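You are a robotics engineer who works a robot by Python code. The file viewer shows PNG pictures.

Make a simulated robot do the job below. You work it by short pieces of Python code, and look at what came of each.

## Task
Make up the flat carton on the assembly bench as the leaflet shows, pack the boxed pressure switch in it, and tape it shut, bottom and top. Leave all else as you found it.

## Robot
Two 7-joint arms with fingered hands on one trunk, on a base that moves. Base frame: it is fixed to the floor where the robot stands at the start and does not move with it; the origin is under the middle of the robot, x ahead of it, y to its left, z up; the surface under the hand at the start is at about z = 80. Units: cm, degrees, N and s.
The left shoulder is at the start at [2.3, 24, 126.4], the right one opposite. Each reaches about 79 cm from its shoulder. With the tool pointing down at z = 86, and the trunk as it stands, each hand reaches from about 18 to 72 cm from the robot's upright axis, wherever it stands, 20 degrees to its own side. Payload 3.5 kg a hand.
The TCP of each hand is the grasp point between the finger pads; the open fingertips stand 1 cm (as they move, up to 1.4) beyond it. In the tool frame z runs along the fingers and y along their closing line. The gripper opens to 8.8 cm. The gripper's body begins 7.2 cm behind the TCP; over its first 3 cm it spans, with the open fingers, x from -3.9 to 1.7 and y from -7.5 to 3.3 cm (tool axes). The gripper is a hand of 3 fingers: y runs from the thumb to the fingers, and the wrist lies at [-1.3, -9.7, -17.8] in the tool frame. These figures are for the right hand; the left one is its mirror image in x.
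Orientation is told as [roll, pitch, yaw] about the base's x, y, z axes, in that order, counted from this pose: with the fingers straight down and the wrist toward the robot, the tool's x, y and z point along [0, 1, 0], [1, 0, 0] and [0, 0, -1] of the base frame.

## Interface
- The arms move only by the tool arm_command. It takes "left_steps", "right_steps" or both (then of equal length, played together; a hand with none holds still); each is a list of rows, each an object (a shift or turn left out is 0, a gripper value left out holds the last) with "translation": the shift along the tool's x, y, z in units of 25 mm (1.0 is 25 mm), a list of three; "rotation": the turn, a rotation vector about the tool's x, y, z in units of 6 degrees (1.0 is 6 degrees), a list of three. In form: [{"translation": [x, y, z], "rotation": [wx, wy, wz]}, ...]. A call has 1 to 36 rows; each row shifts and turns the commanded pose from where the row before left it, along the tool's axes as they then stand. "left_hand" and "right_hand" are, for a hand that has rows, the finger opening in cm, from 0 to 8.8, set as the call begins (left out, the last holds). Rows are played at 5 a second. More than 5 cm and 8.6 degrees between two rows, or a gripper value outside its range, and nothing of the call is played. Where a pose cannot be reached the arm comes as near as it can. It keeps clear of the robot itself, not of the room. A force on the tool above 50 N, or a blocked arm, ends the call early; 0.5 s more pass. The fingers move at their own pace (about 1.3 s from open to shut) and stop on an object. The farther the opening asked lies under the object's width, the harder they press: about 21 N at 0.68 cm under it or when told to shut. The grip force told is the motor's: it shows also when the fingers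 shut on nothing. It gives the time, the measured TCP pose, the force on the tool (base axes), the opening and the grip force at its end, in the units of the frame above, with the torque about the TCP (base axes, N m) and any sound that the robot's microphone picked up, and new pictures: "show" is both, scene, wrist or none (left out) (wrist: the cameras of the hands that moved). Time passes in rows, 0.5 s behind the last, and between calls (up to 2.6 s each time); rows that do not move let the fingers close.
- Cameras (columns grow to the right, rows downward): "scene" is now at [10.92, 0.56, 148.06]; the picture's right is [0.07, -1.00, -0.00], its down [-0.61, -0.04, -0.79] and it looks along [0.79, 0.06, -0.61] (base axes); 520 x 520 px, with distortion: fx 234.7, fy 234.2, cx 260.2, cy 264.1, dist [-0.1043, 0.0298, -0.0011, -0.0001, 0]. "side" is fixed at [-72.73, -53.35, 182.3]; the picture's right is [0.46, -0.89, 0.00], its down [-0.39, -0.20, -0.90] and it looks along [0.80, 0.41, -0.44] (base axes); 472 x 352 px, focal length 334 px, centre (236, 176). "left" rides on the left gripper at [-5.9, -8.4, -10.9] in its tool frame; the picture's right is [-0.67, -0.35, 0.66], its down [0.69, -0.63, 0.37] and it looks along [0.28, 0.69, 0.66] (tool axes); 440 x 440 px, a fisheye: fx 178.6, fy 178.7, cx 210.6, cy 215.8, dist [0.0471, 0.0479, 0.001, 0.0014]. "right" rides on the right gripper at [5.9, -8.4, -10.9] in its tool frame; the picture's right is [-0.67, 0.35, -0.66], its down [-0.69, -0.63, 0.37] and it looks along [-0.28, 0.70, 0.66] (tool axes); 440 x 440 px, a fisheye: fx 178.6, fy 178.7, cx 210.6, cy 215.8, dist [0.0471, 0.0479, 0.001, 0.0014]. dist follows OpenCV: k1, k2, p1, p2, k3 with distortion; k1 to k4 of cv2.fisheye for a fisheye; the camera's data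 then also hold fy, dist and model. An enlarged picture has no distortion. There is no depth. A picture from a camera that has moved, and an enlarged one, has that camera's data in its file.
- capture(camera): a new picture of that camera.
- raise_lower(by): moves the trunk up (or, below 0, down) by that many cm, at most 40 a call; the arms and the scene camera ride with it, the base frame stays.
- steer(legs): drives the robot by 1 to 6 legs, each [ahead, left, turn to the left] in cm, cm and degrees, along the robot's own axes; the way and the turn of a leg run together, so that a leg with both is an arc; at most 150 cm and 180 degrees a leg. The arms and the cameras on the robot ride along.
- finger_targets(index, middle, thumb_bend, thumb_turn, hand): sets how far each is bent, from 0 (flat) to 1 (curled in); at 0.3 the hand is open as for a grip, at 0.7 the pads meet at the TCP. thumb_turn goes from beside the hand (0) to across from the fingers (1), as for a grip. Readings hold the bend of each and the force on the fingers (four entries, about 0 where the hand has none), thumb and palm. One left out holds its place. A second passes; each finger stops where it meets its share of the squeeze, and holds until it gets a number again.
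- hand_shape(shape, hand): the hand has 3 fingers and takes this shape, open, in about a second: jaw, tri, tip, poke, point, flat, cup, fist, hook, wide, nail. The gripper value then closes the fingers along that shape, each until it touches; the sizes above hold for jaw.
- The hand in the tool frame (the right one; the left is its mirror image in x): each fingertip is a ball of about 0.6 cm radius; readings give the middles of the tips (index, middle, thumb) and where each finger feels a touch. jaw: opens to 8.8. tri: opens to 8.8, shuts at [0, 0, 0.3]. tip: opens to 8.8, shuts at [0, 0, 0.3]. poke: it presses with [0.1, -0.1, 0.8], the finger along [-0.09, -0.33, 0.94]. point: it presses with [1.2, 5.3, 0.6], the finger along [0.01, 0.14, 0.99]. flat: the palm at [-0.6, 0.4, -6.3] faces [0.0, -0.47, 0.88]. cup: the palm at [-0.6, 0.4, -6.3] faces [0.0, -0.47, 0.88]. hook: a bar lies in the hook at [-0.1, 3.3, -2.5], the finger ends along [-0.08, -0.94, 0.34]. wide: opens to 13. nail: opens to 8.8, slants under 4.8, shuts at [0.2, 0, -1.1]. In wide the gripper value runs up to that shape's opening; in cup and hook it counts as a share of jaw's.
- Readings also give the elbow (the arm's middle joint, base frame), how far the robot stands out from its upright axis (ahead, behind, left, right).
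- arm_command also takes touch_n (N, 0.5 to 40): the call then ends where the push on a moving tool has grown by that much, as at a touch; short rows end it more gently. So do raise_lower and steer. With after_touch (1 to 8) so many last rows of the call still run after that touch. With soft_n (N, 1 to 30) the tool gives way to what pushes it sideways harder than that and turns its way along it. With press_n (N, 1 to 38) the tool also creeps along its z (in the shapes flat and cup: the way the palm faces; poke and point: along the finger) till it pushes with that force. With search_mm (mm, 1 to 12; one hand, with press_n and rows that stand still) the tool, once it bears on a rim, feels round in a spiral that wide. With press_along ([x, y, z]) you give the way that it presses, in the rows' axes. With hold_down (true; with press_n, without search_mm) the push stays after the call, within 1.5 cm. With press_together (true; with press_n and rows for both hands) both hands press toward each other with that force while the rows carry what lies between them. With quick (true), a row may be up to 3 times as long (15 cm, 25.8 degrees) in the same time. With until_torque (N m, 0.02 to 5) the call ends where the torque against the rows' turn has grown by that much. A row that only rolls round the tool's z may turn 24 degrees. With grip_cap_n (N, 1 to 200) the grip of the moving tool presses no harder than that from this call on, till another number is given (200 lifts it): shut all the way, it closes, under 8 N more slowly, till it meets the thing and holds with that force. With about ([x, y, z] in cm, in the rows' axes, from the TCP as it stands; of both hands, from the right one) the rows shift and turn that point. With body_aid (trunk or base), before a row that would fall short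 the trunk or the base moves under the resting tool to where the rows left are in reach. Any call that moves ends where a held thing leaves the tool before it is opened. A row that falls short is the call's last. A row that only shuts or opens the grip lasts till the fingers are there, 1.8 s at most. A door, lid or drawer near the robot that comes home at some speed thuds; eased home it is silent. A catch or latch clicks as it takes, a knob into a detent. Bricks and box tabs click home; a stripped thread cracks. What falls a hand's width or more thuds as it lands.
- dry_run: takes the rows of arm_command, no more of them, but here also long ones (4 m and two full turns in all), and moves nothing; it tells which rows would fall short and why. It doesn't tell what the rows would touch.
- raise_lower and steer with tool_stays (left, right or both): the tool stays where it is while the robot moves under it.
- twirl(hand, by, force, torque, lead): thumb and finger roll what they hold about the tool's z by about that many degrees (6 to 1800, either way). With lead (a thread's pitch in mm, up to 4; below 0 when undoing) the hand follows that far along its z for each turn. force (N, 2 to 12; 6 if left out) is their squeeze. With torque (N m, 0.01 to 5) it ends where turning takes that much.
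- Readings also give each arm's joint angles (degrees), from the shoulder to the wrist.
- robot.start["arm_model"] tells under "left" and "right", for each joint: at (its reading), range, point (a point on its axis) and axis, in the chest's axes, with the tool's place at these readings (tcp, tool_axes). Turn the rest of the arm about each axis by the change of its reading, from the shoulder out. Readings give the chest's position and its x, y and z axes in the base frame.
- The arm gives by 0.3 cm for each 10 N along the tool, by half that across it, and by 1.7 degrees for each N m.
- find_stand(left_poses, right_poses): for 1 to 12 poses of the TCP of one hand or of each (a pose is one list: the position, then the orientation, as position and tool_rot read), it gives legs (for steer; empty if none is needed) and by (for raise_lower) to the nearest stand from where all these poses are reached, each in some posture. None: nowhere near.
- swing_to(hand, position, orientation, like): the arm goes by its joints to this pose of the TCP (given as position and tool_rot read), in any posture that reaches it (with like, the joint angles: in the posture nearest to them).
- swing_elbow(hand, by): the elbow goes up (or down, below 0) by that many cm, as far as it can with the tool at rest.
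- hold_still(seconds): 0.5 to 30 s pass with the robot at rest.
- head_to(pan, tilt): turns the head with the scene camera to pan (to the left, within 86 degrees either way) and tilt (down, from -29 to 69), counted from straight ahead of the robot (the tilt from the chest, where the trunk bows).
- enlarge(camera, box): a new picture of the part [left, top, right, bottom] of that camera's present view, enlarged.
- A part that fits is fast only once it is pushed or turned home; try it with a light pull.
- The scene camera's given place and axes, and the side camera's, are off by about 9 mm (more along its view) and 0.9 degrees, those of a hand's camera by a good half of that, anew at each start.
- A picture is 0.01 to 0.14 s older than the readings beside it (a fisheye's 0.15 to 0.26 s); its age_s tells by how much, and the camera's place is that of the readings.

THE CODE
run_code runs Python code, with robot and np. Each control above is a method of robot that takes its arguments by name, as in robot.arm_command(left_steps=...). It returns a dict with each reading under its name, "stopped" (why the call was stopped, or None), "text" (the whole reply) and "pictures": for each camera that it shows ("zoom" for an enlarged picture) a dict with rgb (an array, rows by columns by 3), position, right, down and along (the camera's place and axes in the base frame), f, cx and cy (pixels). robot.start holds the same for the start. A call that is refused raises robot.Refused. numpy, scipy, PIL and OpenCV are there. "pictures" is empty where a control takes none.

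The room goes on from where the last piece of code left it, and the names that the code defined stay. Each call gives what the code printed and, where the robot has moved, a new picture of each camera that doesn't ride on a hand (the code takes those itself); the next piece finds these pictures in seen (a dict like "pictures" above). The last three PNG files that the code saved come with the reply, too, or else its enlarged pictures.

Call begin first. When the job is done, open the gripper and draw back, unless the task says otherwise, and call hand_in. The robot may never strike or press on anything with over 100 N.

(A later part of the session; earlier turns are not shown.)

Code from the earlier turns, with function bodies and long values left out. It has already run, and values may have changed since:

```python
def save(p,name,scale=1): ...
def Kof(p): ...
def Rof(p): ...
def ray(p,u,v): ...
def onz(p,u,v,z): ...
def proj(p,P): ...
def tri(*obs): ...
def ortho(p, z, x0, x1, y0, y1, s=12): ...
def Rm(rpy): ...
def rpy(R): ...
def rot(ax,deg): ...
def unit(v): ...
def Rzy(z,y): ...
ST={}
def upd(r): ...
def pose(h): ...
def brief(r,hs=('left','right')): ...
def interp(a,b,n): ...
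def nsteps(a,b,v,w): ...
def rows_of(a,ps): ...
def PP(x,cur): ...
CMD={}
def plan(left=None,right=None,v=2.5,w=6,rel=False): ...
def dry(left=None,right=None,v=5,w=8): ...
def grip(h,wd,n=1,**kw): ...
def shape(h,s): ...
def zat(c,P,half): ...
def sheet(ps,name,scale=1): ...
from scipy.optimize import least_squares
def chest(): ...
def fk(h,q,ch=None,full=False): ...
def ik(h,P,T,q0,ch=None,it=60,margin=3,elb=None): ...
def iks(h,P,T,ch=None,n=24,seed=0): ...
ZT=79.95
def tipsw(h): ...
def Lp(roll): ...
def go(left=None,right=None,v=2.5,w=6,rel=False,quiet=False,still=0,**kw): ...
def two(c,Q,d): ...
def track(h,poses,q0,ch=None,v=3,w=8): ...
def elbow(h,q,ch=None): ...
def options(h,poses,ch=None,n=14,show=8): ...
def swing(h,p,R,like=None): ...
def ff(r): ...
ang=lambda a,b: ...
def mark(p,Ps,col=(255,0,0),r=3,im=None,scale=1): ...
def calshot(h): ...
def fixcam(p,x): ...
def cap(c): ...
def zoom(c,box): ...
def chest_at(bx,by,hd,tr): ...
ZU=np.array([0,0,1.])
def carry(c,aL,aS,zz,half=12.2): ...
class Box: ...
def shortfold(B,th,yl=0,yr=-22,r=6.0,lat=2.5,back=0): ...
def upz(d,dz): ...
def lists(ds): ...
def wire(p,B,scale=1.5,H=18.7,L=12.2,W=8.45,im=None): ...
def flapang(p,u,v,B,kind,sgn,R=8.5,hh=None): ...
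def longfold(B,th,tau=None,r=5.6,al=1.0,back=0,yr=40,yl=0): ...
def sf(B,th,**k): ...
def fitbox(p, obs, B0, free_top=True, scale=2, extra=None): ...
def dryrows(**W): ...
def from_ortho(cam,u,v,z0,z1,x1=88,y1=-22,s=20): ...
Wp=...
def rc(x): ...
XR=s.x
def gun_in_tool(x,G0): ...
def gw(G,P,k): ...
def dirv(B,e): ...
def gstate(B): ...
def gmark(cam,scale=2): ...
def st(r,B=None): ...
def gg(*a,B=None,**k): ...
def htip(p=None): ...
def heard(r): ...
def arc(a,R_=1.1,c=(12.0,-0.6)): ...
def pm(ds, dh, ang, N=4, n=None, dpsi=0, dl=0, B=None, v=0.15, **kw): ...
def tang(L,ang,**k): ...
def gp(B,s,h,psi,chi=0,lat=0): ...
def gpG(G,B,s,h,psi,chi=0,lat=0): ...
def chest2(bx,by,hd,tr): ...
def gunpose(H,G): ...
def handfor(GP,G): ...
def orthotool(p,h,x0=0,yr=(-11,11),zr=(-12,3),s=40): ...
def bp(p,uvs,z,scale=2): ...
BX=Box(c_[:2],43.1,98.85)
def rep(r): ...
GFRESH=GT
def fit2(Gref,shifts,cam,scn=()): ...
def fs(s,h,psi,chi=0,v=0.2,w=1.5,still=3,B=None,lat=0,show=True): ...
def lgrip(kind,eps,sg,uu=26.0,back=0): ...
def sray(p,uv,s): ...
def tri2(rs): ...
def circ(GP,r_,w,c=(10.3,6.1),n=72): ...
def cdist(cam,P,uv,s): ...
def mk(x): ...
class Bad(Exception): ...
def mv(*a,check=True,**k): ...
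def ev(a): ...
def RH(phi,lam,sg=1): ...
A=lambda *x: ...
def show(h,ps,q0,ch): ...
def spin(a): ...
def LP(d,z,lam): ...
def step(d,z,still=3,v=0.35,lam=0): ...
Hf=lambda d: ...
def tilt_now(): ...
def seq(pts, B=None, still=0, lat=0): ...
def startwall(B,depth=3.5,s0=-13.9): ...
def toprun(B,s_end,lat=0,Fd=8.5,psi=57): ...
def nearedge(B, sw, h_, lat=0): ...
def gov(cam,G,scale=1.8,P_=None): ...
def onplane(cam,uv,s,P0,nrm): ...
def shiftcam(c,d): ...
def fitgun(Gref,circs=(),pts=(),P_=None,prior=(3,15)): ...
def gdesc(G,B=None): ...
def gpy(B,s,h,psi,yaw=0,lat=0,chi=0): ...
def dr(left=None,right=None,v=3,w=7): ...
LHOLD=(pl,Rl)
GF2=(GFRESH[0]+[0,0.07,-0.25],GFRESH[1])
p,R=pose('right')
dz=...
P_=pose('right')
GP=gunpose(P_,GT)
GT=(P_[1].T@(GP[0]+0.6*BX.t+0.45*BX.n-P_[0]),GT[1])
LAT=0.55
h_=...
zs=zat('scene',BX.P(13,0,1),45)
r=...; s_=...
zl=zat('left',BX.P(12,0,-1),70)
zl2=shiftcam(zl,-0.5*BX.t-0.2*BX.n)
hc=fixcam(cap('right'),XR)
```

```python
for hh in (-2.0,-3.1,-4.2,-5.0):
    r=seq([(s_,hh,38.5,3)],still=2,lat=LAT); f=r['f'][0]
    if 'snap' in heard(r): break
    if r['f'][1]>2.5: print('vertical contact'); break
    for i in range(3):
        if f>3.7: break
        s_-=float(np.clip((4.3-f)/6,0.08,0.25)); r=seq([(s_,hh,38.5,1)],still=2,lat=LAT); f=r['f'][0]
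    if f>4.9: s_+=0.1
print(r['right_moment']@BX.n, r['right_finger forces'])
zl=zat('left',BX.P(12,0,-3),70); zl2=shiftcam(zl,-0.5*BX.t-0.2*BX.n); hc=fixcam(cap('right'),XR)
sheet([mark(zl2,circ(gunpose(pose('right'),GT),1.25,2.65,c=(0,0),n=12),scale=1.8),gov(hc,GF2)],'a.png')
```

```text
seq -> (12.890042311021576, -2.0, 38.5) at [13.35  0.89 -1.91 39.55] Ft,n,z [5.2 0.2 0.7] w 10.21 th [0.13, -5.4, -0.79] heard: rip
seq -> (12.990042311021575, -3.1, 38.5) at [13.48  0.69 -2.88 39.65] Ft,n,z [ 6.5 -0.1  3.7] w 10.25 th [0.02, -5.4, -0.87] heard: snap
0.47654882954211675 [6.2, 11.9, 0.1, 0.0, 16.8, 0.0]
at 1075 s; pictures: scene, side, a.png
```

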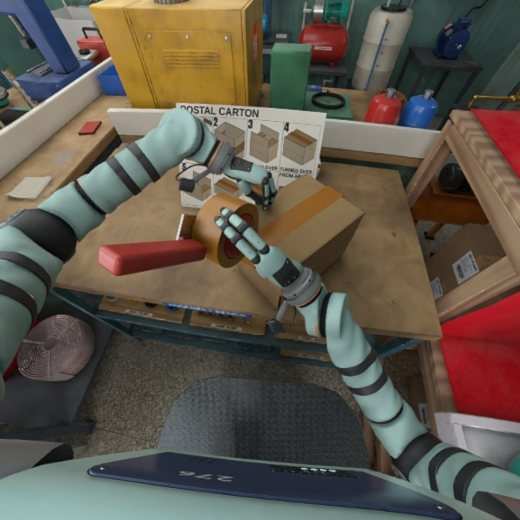

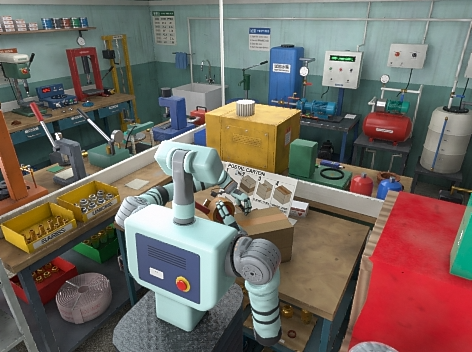

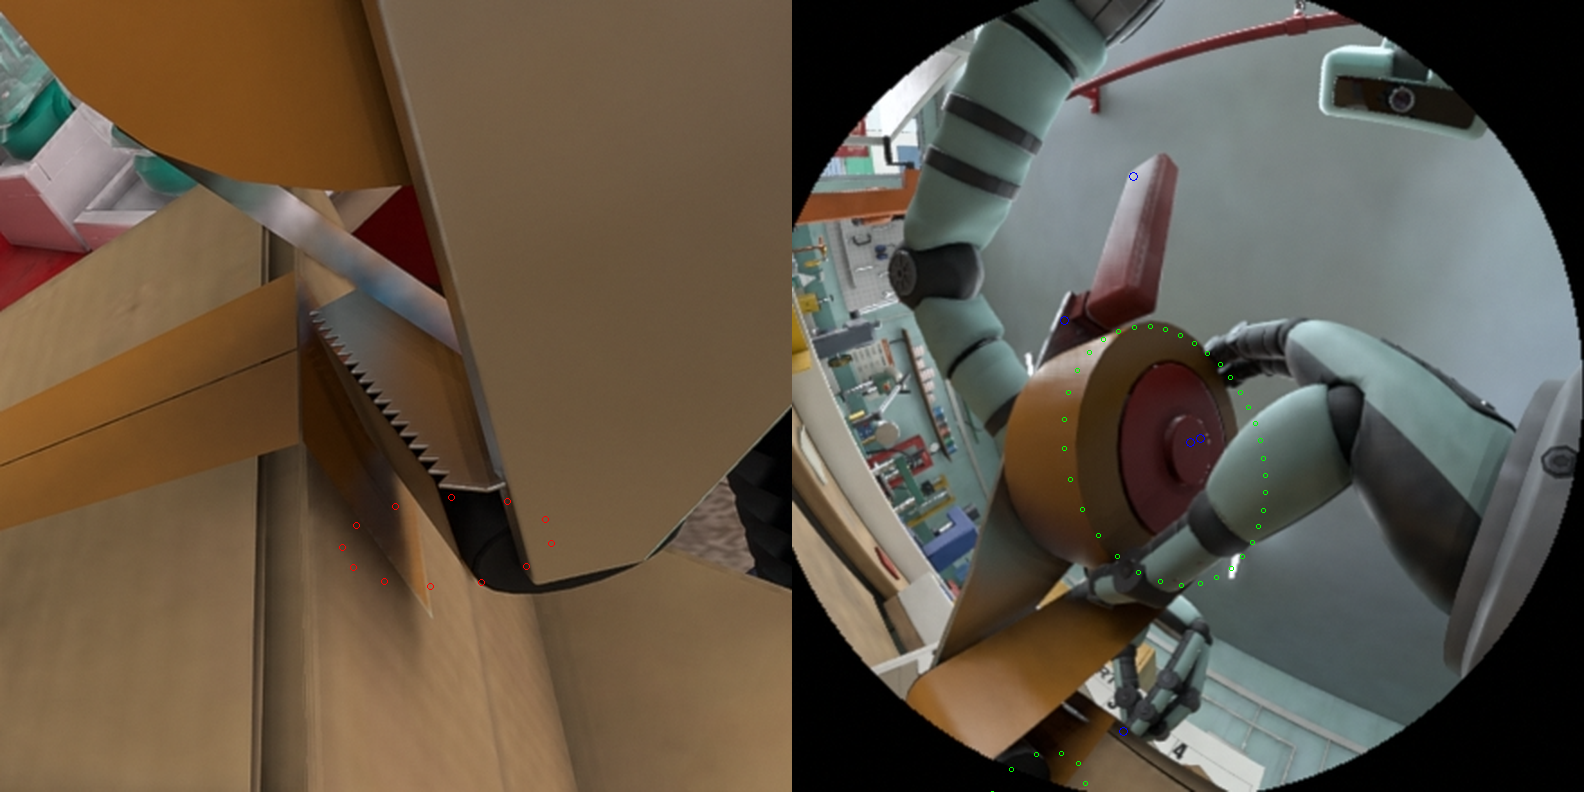

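```python
r=seq([(s_+1.8,-2.8,38.5,3),(s_+4,-1,42,4),(s_+5,4,48,5)],still=2,lat=LAT); rep(r)
zl=zat('left',BX.P(12,0,-2),70); hc=fixcam(cap('right'),XR); zs=zat('scene',BX.P(12,0,-2),45)
sheet([zl,zs],'a.png',1.8); gov(hc,GF2).save('b.png')
```

```text
seq -> (17.990042311021575, 4, 48) at [18.22  0.88  4.12 48.05] Ft,n,z [-0.6 -0.4  0.1] w 10.22 th [-0.06, -5.39, -0.97] 
w 10.22 [5.5, 9.4, 0.0, 0.1, 18.3, 0.0] tips [[0.5, 5.58, -0.23], [-0.99, 5.47, 0.18], [-0.02, -6.01, -0.31]] touch [[0.52, 5.08, -0.8], [-0.86, 5.14, 0.27], [-0.06, -5.39, -0.97]] F [0.9, 0.7, -3.7] [26.27, 7.82, 114.66]
at 1078 s; pictures: scene, side, a.png, b.png
```

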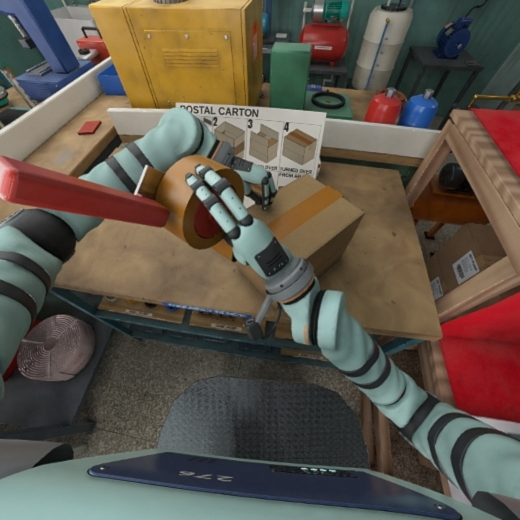

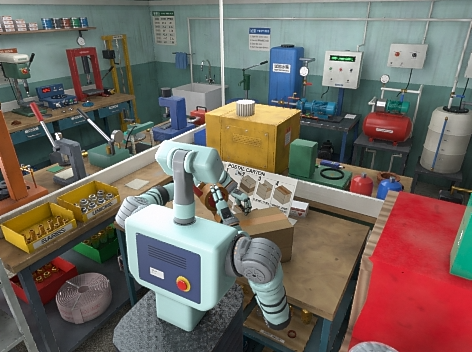

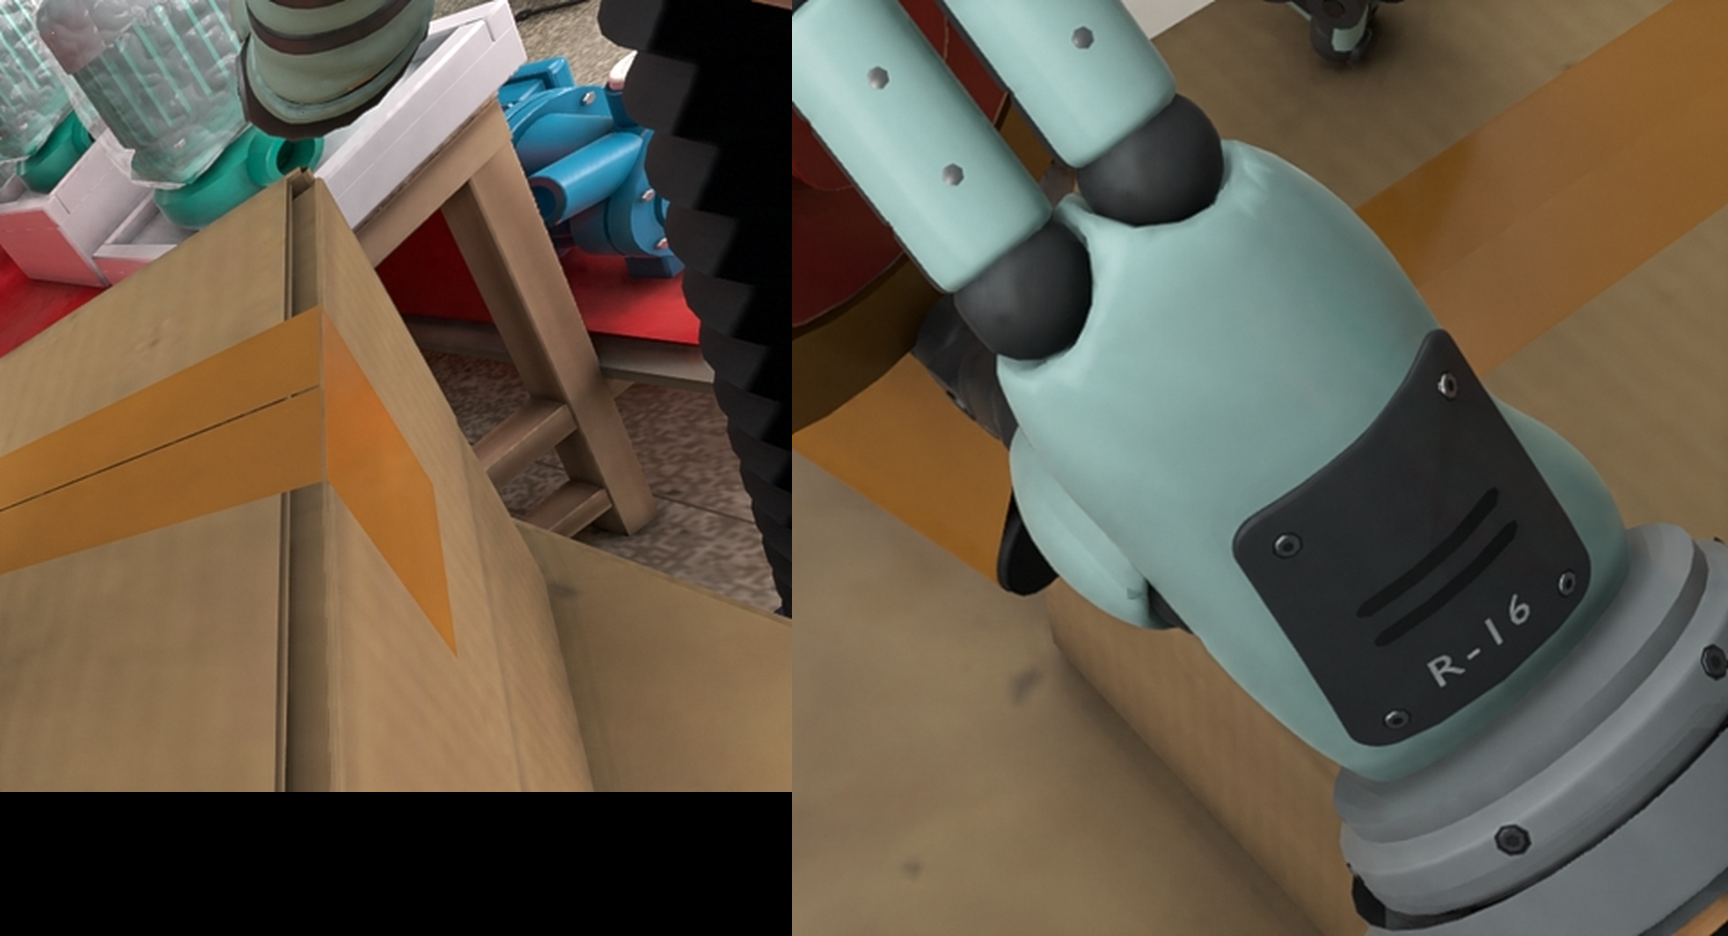

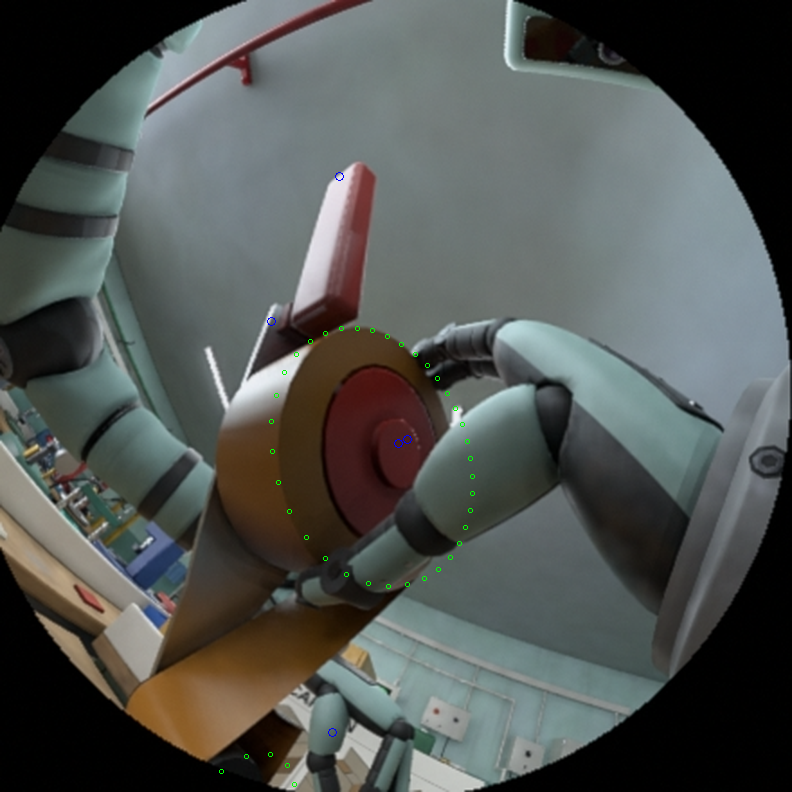

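```python
GN=fitgun(GF2,[(hc,[(355,326),(300,365),(279,450),(300,530),(445,425),(410,350)],1.8,3)],[(hc,'hend',(358,164),1.8,4),(hc,'knob',(406,452),1.8,5)],prior=(1.5,10)); GT=GN; gdesc(GT)
pl,Rl=pose('left')
r=mv(left=[(pl+4*ZU+2*BX.n,Rl),(np.array([44,26,112.]),Rl)],v=3); brief(r)
ch=chest2(0,2,0,-8)
Rg=Rm([0,0,-33])
pathR=[(np.array([33,0,119.]),gp(BX,10,6,52)[1]),(np.array([46,-18,116.]),Rm([0,-70,46])),(np.array([54,-25,111.]),Rm([0,-45,46])),(np.array([56,-31,103.]),Rm([0,-6,15])),(np.array([64,-34,93.]),Rg),(np.array([66.9,-35.1,84.5]),Rg)]
print(rpy(pathR[0][1]))
show('right',[pose('right')]+pathR[:3],ST['right_joint angles'],None)
for p_ in pathR:
    G_=gunpose(p_,GT); print('roller',np.round(G_[0]),'hend',np.round(G_[0]+G_[1]@[29,4,0]),'wrist',np.round(p_[0]+p_[1]@[-1.3,-9.7,-17.8]),'cam',np.round(p_[0]+p_[1]@[5.9,-8.4,-10.9]))
print(dr(right=pathR[:3]))
```

```text
dx [ 0.57 -0.34 -0.18  9.64  4.36  1.03] res [ 0.2  0.3  0.4  0.2  0.7  1.   0.2 -0.3  0.1 -0.6]
roller [18.12  0.24  3.7 ] ends [17.65 -2.36  3.84] [18.59  2.84  3.56] psi 49.4 w(t,n,z) [ 0.18  0.98 -0.05] roll in tool [ 0.27 -0.3   1.15] w in tool [ 0.18 -0.03  0.98]
L [ 44.07  25.97 111.7 ] [ -0.5 -18.4 -94.8] F [0.7 0.6 0.5] M [ 0.04  0.01 -0.01] w 0.0 g 21.6 elb [ 19.  43. 116.]
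R [ 26.34   7.78 114.75] [-92.1 -79.4 139.6] F [ 0.2 -0.2 -3.3] M [-0.07 -0.02  0.03] w 10.17 g 20.9 elb [  4. -28.  90.]
  > right_touch: [[0.35, 5.19, -0.92], [-0.88, 5.11, 0.24], [0.06, -5.36, -0.89]]
[-111.55  -81.99  148.34]
worst 0.0
   [ 26.   8. 115.] [  17.   11.  -44.  131.  127.    6. -127.] elb [  4. -28.  90.]
   [ 33.   0. 119.] [  22.   16.  -32.  132.  130.   13. -125.] elb [  7. -31.  91.]
   [ 46. -18. 116.] [ 31.  59. -18. 112. 161.  -8. -87.] elb [ 10. -49. 106.]
   [ 54. -25. 111.] [ 59.  73. -49.  87. 160. -26. -63.] elb [ 14. -49. 117.]
roller [ 35.  -0. 107.] hend [ 24.  10. 132.] wrist [ 21. -12. 109.] cam [ 22.  -2. 109.]
roller [ 43. -20. 104.] hend [ 41.  -7. 130.] wrist [ 33. -33. 113.] cam [ 33. -23. 112.]
roller [ 48. -31. 102.] hend [ 53. -10. 122.] wrist [ 41. -40. 117.] cam [ 40. -31. 113.]
roller [ 44. -34. 101.] hend [ 67. -16. 105.] wrist [ 45. -35. 120.] cam [ 45. -28. 113.]
roller [ 54. -27.  92.] hend [ 83. -33.  93.] wrist [ 55. -30. 111.] cam [ 60. -24. 104.]
roller [ 57. -28.  84.] hend [ 86. -34.  85.] wrist [ 58. -31. 102.] cam [ 63. -26.  95.]
every row is in reach
at 1081 s; pictures: scene, side
```

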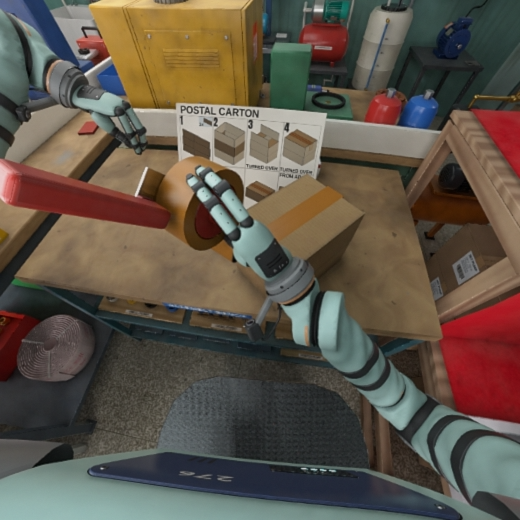

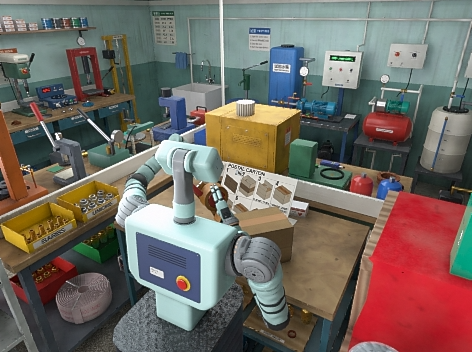

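```python
p,R=pose('right')
r=mv(right=[(p+5*ZU,R),(np.array([32,0,120.]),R)],v=2); rep(r)
r=upd(robot.steer(legs=[[8.3,2.8,0]])); CMD.clear(); print(r['stopped'],r['robot x, y, heading'],r['trunk travel left (down, up)']); brief(r)
pathR=[(np.array([47,-17,117.]),Rm([0,-70,46])),(np.array([54,-25,111.]),Rm([0,-45,44])),(np.array([56,-31,103.]),Rm([0,-10,6])),(np.array([63,-34,93.]),Rg)]
home=(Wp['roller']+[0.9,0,-2.65],None)
show('right',[pose('right')]+pathR,ST['right_joint angles'],None); print(dr(right=pathR)); rep(r)
```

```text
w 10.16 [4.9, 10.1, 0.0, 0.1, 18.4, 0.0] tips [[0.51, 5.64, -0.36], [-0.99, 5.47, 0.18], [-0.07, -5.91, -0.28]] touch [[0.36, 5.17, -0.91], [-0.85, 5.02, 0.23], [-0.07, -5.42, -0.92]] F [-0.4, -1.1, -4.7] [31.94, -0.04, 119.97]
None [-0.09, 1.82, -0.0] [-26.3, 19.1]
L [ 52.44  28.84 111.64] [ -0.5 -18.4 -94.8] F [ 0.8 -0.5 -0.5] M [ 0.03 -0.03  0.03] w 0.0 g 21.1 elb [ 28.  46. 116.]
R [ 40.34   2.96 119.81] [-92.2 -79.4 139.5] F [-0.7 -0.9 -4.2] M [-0.07 -0.03 -0.01] w 10.16 g 21.2 elb [ 19. -33.  95.]
  > right_touch: [[0.34, 5.22, -0.75], [-0.9, 5.07, 0.23], [-0.04, -5.36, -0.82]]
worst 6.4
   [ 40.   3. 120.] [  29.   28.  -32.  134.  140.   11. -119.] elb [ 19. -33.  94.]
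   [ 47. -17. 117.] [ 16.  65.  -6. 127. 161.  -4. -85.] elb [ 12. -49. 106.]
   [ 54. -25. 111.] [ 36.  86. -30. 106. 160. -19. -64.] elb [ 14. -51. 118.]
   [ 56. -31. 103.] [ 122.   80. -144.  101.  161.    4.  -36.] elb [ 22. -44. 133.]
   [ 63. -34.  93.] [ 111.   50. -144.   76.   92.  -37.  103.] elb [ 33. -33. 129.]
every row is in reach
w 10.16 [5.1, 10.0, 0.0, 0.0, 18.6, 0.0] tips [[0.51, 5.64, -0.36], [-0.99, 5.47, 0.18], [-0.16, -5.91, -0.3]] touch [[0.34, 5.22, -0.75], [-0.9, 5.07, 0.23], [-0.04, -5.36, -0.82]] F [-0.7, -0.9, -4.2] [40.34, 2.96, 119.81]
at 1085 s; pictures: scene, side
```

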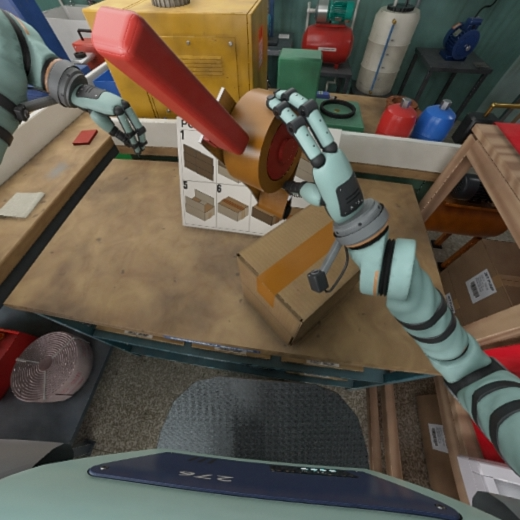

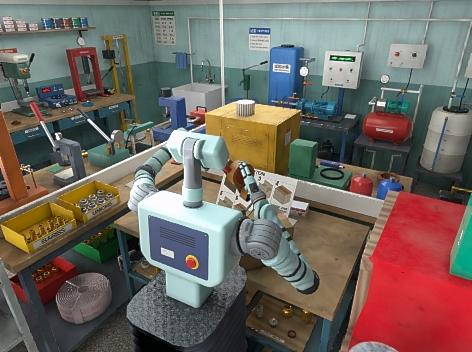

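```python
r=mv(right=pathR[:2],v=2,w=5); rep(r); print(r['right_joint angles'],r['right_elbow'])
GHOME=gunpose((np.array([66.9,-35.1,84.1]),Rg),GFRESH); print(GHOME)
hv=handfor((GHOME[0]+[-1,0,3.5],GHOME[1]),GT); print(hv[0],rpy(hv[1]))
print(dr(right=pathR[2:]+[hv]))
hc=fixcam(cap('right'),XR); gov(hc,GT).save('b.png')
```

```text
w 10.24 [4.9, 10.4, 0.0, 0.0, 17.3, 0.0] tips [[0.51, 5.64, -0.36], [-0.99, 5.47, 0.18], [-0.01, -5.88, -0.28]] touch [[0.43, 5.15, -0.72], [-1.0, 5.06, 0.21], [0.05, -5.42, -0.86]] F [0.4, -0.4, -4.3] [53.88, -25.53, 111.19]
[28.8, 79.5, -18.1, 106.2, 138.5, -24.7, -43.4] [13.94, -50.53, 114.26]
(array([ 56.7 , -28.77,  82.86]), array([[ 1.  , -0.03, -0.01],
       [-0.03, -1.  , -0.  ],
       [-0.01,  0.  , -1.  ]]))
[ 66.02 -35.36  87.47] [-10.51  -1.18 -31.78]
every row is in reach
at 1089 s; pictures: scene, side, b.png
```

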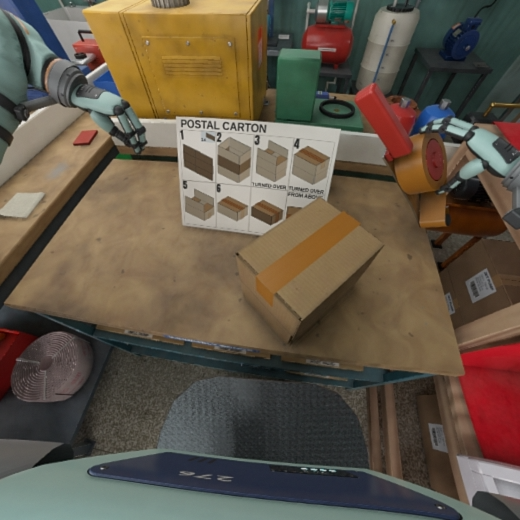

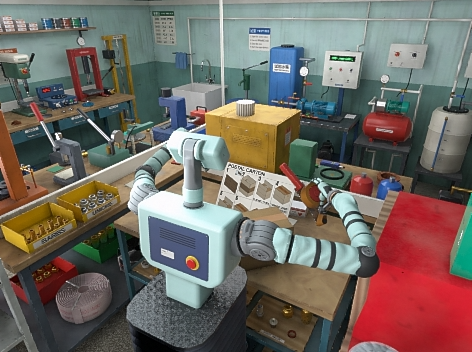

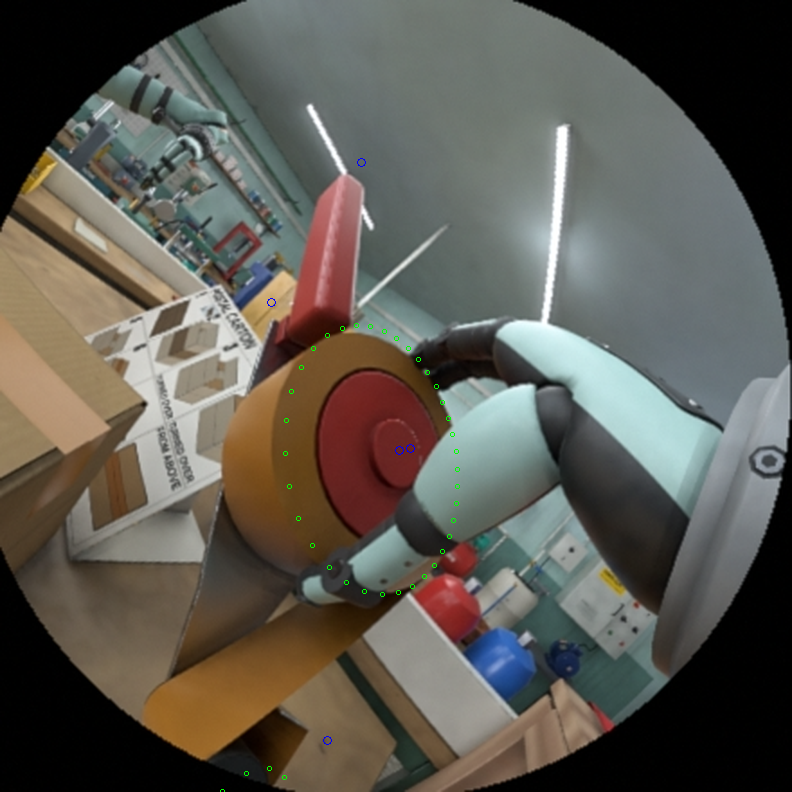

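```python
GT=GF2; hv=handfor((GHOME[0]+[-0.5,0,4],GHOME[1]),GT)
r=mv(right=pathR[2:]+[hv],v=2.5,w=7); rep(r); print(r['right_joint angles'],r['right_elbow'])
hc=fixcam(cap('right'),XR); zs=zat('scene',[70,-32,86],60); sheet([gov(hc,GT),gov(zs,GT)],'b.png')
```

```text
w 10.16 [5.0, 10.6, 0.0, 0.1, 14.7, 0.0] tips [[0.51, 5.64, -0.36], [-1.01, 5.55, 0.2], [-0.04, -5.75, -0.23]] touch [[0.37, 5.12, -0.54], [-0.85, 5.14, 0.24], [0.03, -5.44, -0.51]] F [0.4, -0.1, -3.9] [66.42, -34.73, 87.63]
[72.4, 51.6, -77.8, 59.0, 71.3, -64.7, 89.1] [30.68, -37.75, 114.48]
at 1093 s; pictures: scene, side, b.png
```

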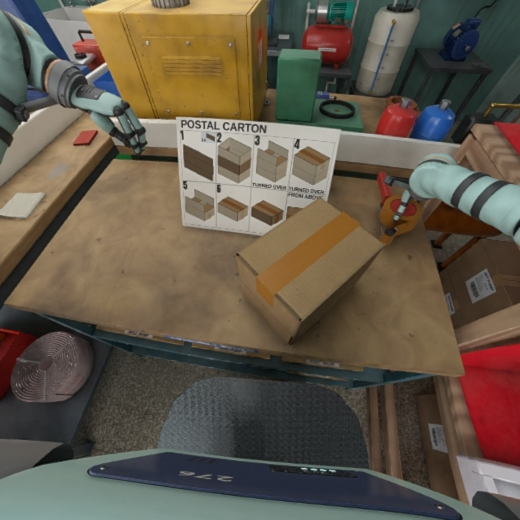

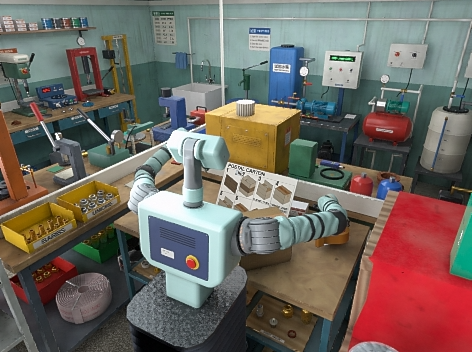

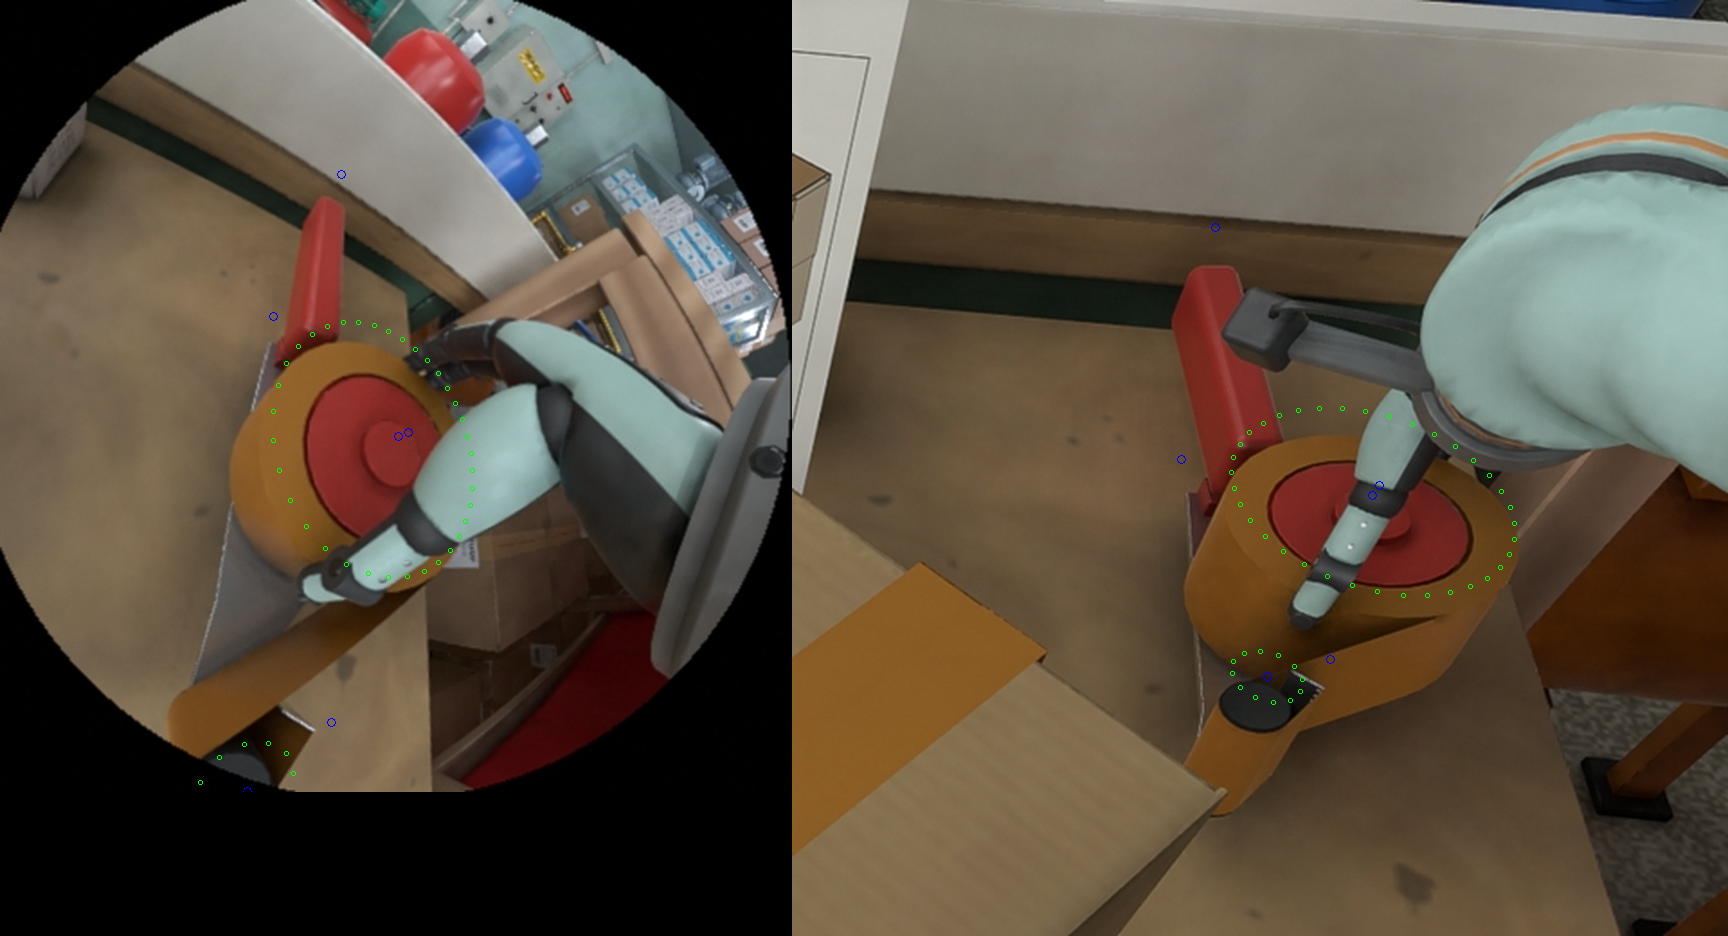

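```python
p,R=pose('right')
r=mv(right=(p+[0.3,0,-1.5],R),v=1,check=False)
r=mv(right=(p+[0.5,0,-3.8],R),v=0.3,touch_n=3.5,check=False); rep(r); print(r['stopped'])
if r['right_force'][2]>-2.5 or r['stopped']:
    r=upd(robot.arm_command(right_steps=[{}]*5,right_hand=12.8)); CMD.pop('right',None); rep(r); print(heard(r))
hc=fixcam(cap('right'),XR); zs=zat('scene',[70,-32,86],60); sheet([gov(hc,GFRESH),mark(zs,list(Wp.values()),scale=1.8)],'b.png')
```

```text
STOPPED: stopped in row 7 (right hand): the force on the tool changed by as much as was asked; the commanded pose now lies on the row's line, as far along as the tool got
R [ 66.69 -34.73  84.91] [  0.    0.1 -33. ] F [-0.5  0.4 -3.1] M [0.07 0.09 0.05] w 10.3 g 21.0 elb [ 31. -37. 113.]
  > right_touch: [[0.4, 5.19, -0.51], [-0.91, 5.22, 0.09], [-0.03, -5.41, -0.57]]
w 10.3 [6.1, 10.8, 0.0, 0.0, 15.9, 0.1] tips [[0.48, 5.61, -0.3], [-0.91, 5.42, 0.02], [-0.12, -5.84, -0.27]] touch [[0.4, 5.19, -0.51], [-0.91, 5.22, 0.09], [-0.03, -5.41, -0.57]] F [-0.5, 0.4, -3.1] [66.69, -34.73, 84.91]
stopped in row 7 (right hand): the force on the tool changed by as much as was asked; the commanded pose now lies on the row's line, as far along as the tool got
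w 12.82 [0.1, 0.0, 0.0, 0.0, 0.0, 0.1] tips [[0.48, 6.91, -1.1], [-0.93, 7.01, -1.03], [0.01, -7.02, -1.19]] touch None F [-0.2, 0.0, -0.2] [66.84, -34.74, 84.78]
at 1099 s; pictures: scene, side, b.png
```

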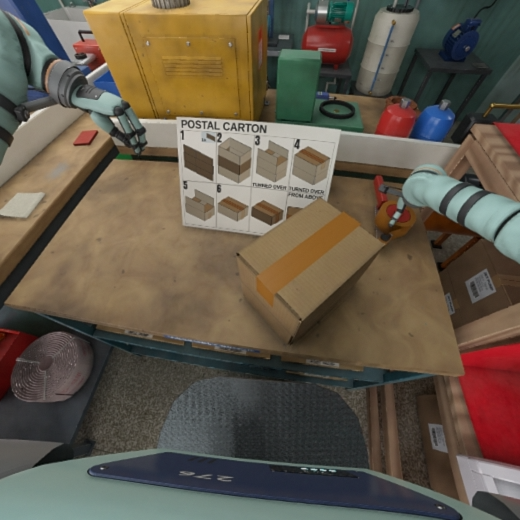

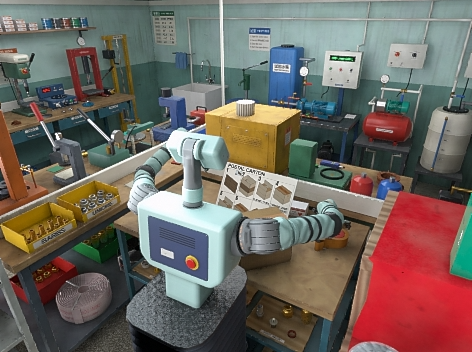

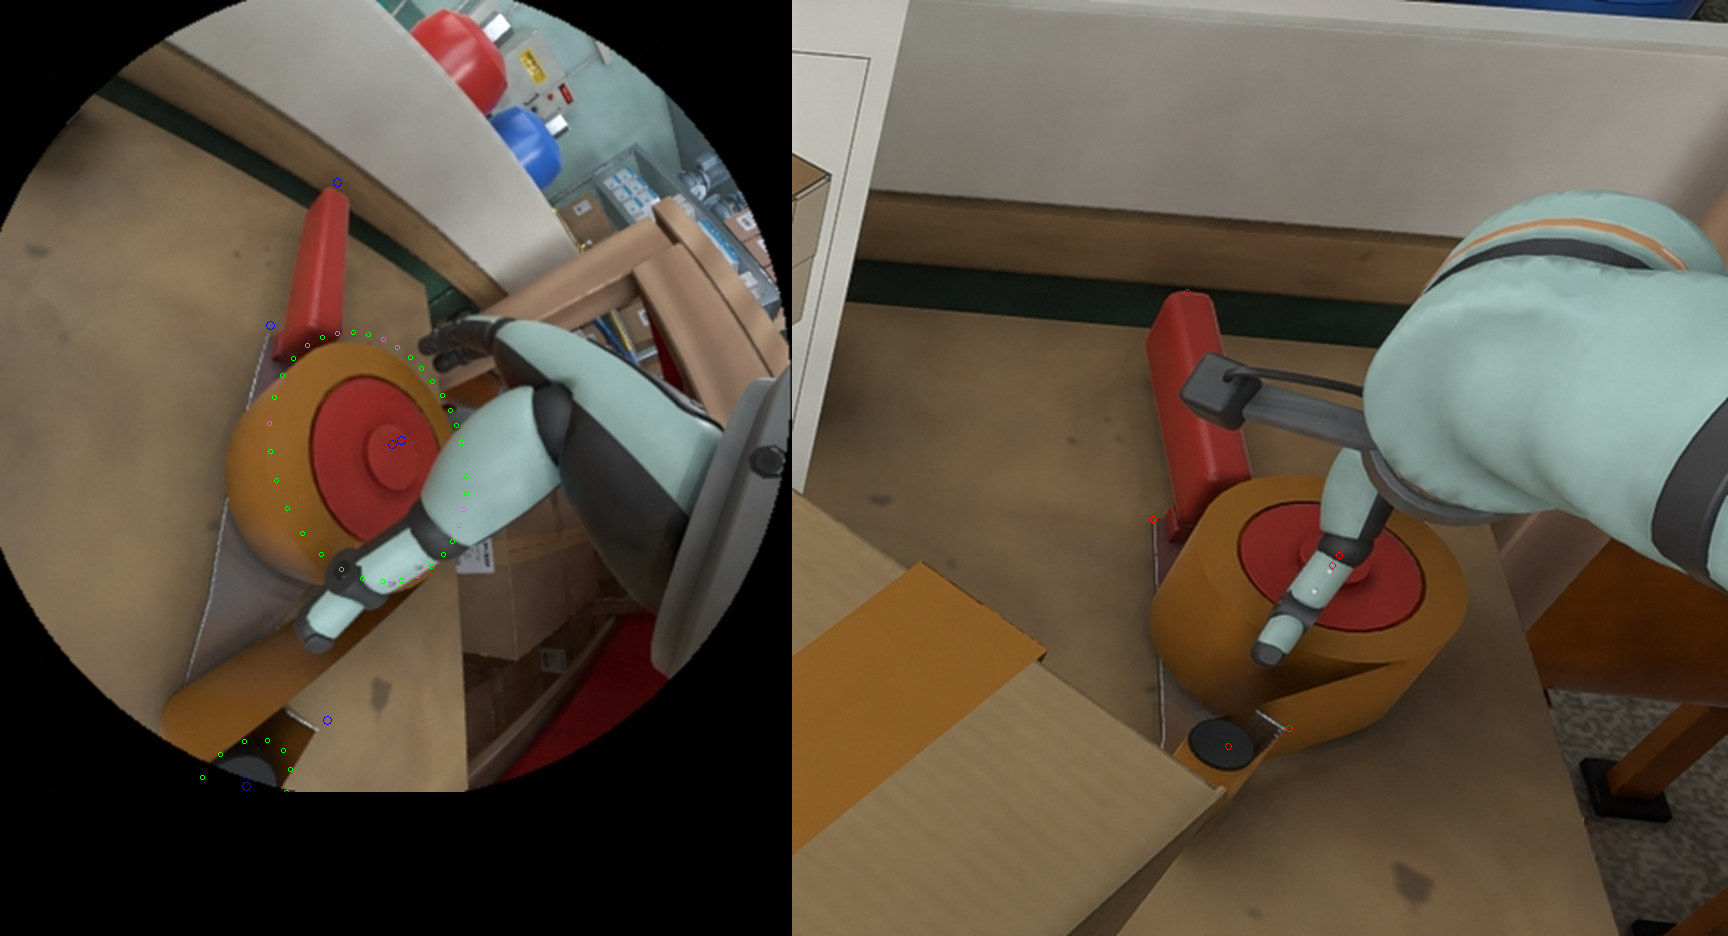

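```python
p,R=pose('right')
r=mv(right=(p+9*ZU,R),v=2); shape('right','jaw')
tg=(np.array([64,-27,100.]),Rm([0,-10,-5]))
print(dr(right=tg))
r=mv(right=tg,v=2,right_hand=0); brief(r,['right'])
hc1=fixcam(cap('right'),XR); z1=fixcam(zat('right',[83,-10,84],50),XR); sheet([hc1,z1],'a.png',1.8)
```

```text
every row is in reach
R [ 64.08 -27.09 100.16] [ -0.1 -10.   -5.2] F [-0.2 -0.7  0. ] M [-0.01 -0.01 -0.03] w 3.54 g 0.1 elb [ 27. -43. 120.]
at 1104 s; pictures: scene, side, a.png
```

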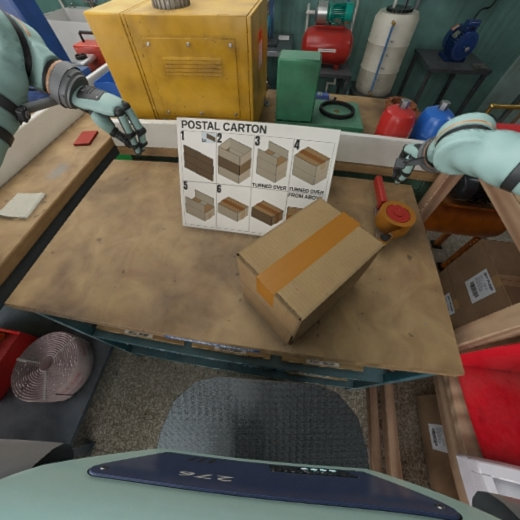

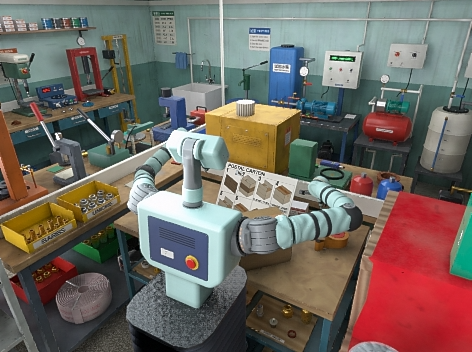

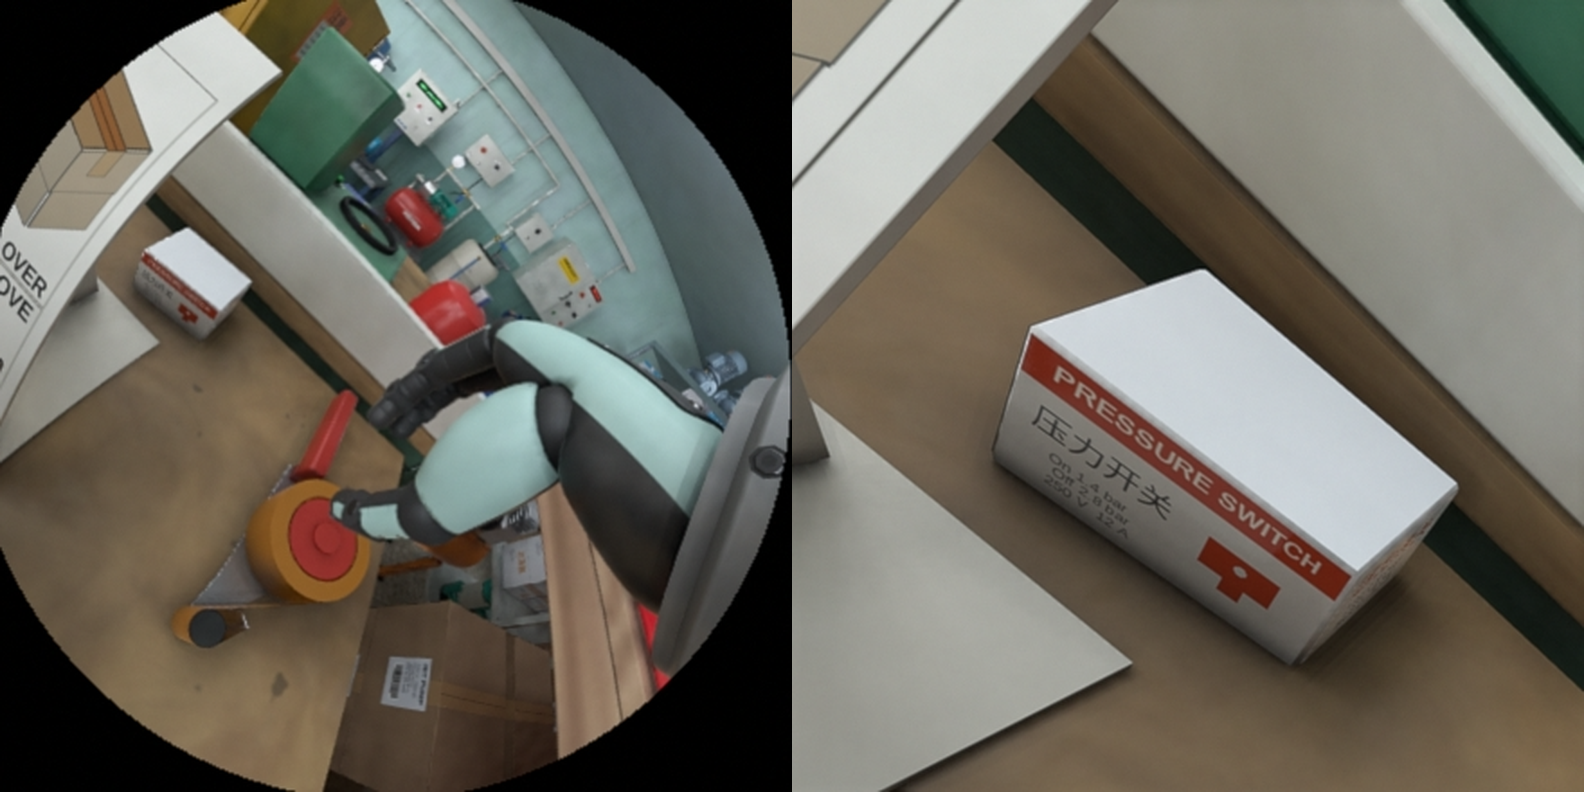

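```python
def zfix(cname,P,half,X):
    c0=cap(cname); c1=fixcam(c0,X); z=zat(cname,P,half); Q=Rof(c1)@Rof(c0).T
    q=dict(z); q['position']=np.array(z['position'])+np.array(c1['position'])-np.array(c0['position']); q['right'],q['down'],q['along']=(Q@Rof(z)).T; return q
z1=zfix('right',[83,-10,84],50,XR)
def cuboid(x): 
    c=np.array([x[0],x[1],ZT]); Q=rot('z',x[2]); return lambda a,b,h: c+Q@np.array([a*x[3]/2,b*x[4]/2,h*x[5]])
obs=[((-1,1,1),(238,328)),((1,1,1),(411,268)),((1,-1,1),(665,488)),((-1,-1,1),(565,570)),((-1,1,0),(201,452)),((-1,-1,0),(501,664))]
s=least_squares(lambda x: np.concatenate([(proj(z1,cuboid(x)(*k))[0]+.5)*1.8-.5-uv for k,uv in obs]),[83,-9,0,6,10,6]); print(np.round(s.x,2),np.round(s.fun,1)); SW=s.x
print([np.round(cuboid(SW)(a,b,0)[:2],1) for a in(-1,1) for b in(-1,1)])
print('leaflet base corner',bp(z1,[(341,661),(25,400),(100,785)],ZT+0.3,1.8))
print('bench far edge',bp(z1,[(200,145),(790,690)],ZT,1.8))
sc=cap('scene'); zs=zat('scene',[72,-12,100],50); 
print('leaflet top corner',tri2([sray(hc1,(279,72),1.8),ray(sc,341,128)]))
save(zs,'a.png',1.5)
```

```text
[ 83.45 -10.22   2.72   7.26   9.96   5.32] [ 1.3 -2.6 -0.9  0.7 -0.1 -2.4 -1.6  3.9  0.5  0.8  0.7 -0.4]
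[array([ 80.1, -15.4]), array([79.6, -5.4]), array([ 87.3, -15. ]), array([86.8, -5.1])]
leaflet base corner [[ 76.08 -12.55  80.25]
 [ 77.12  -2.71  80.25]
 [ 69.06 -11.89  80.25]]
bench far edge [[ 91.02   4.34  79.95]
 [ 89.11 -23.86  79.95]]
leaflet top corner (array([ 71.99, -12.18, 106.69]), [0.13, 0.13])
at 1105 s; pictures: a.png
```

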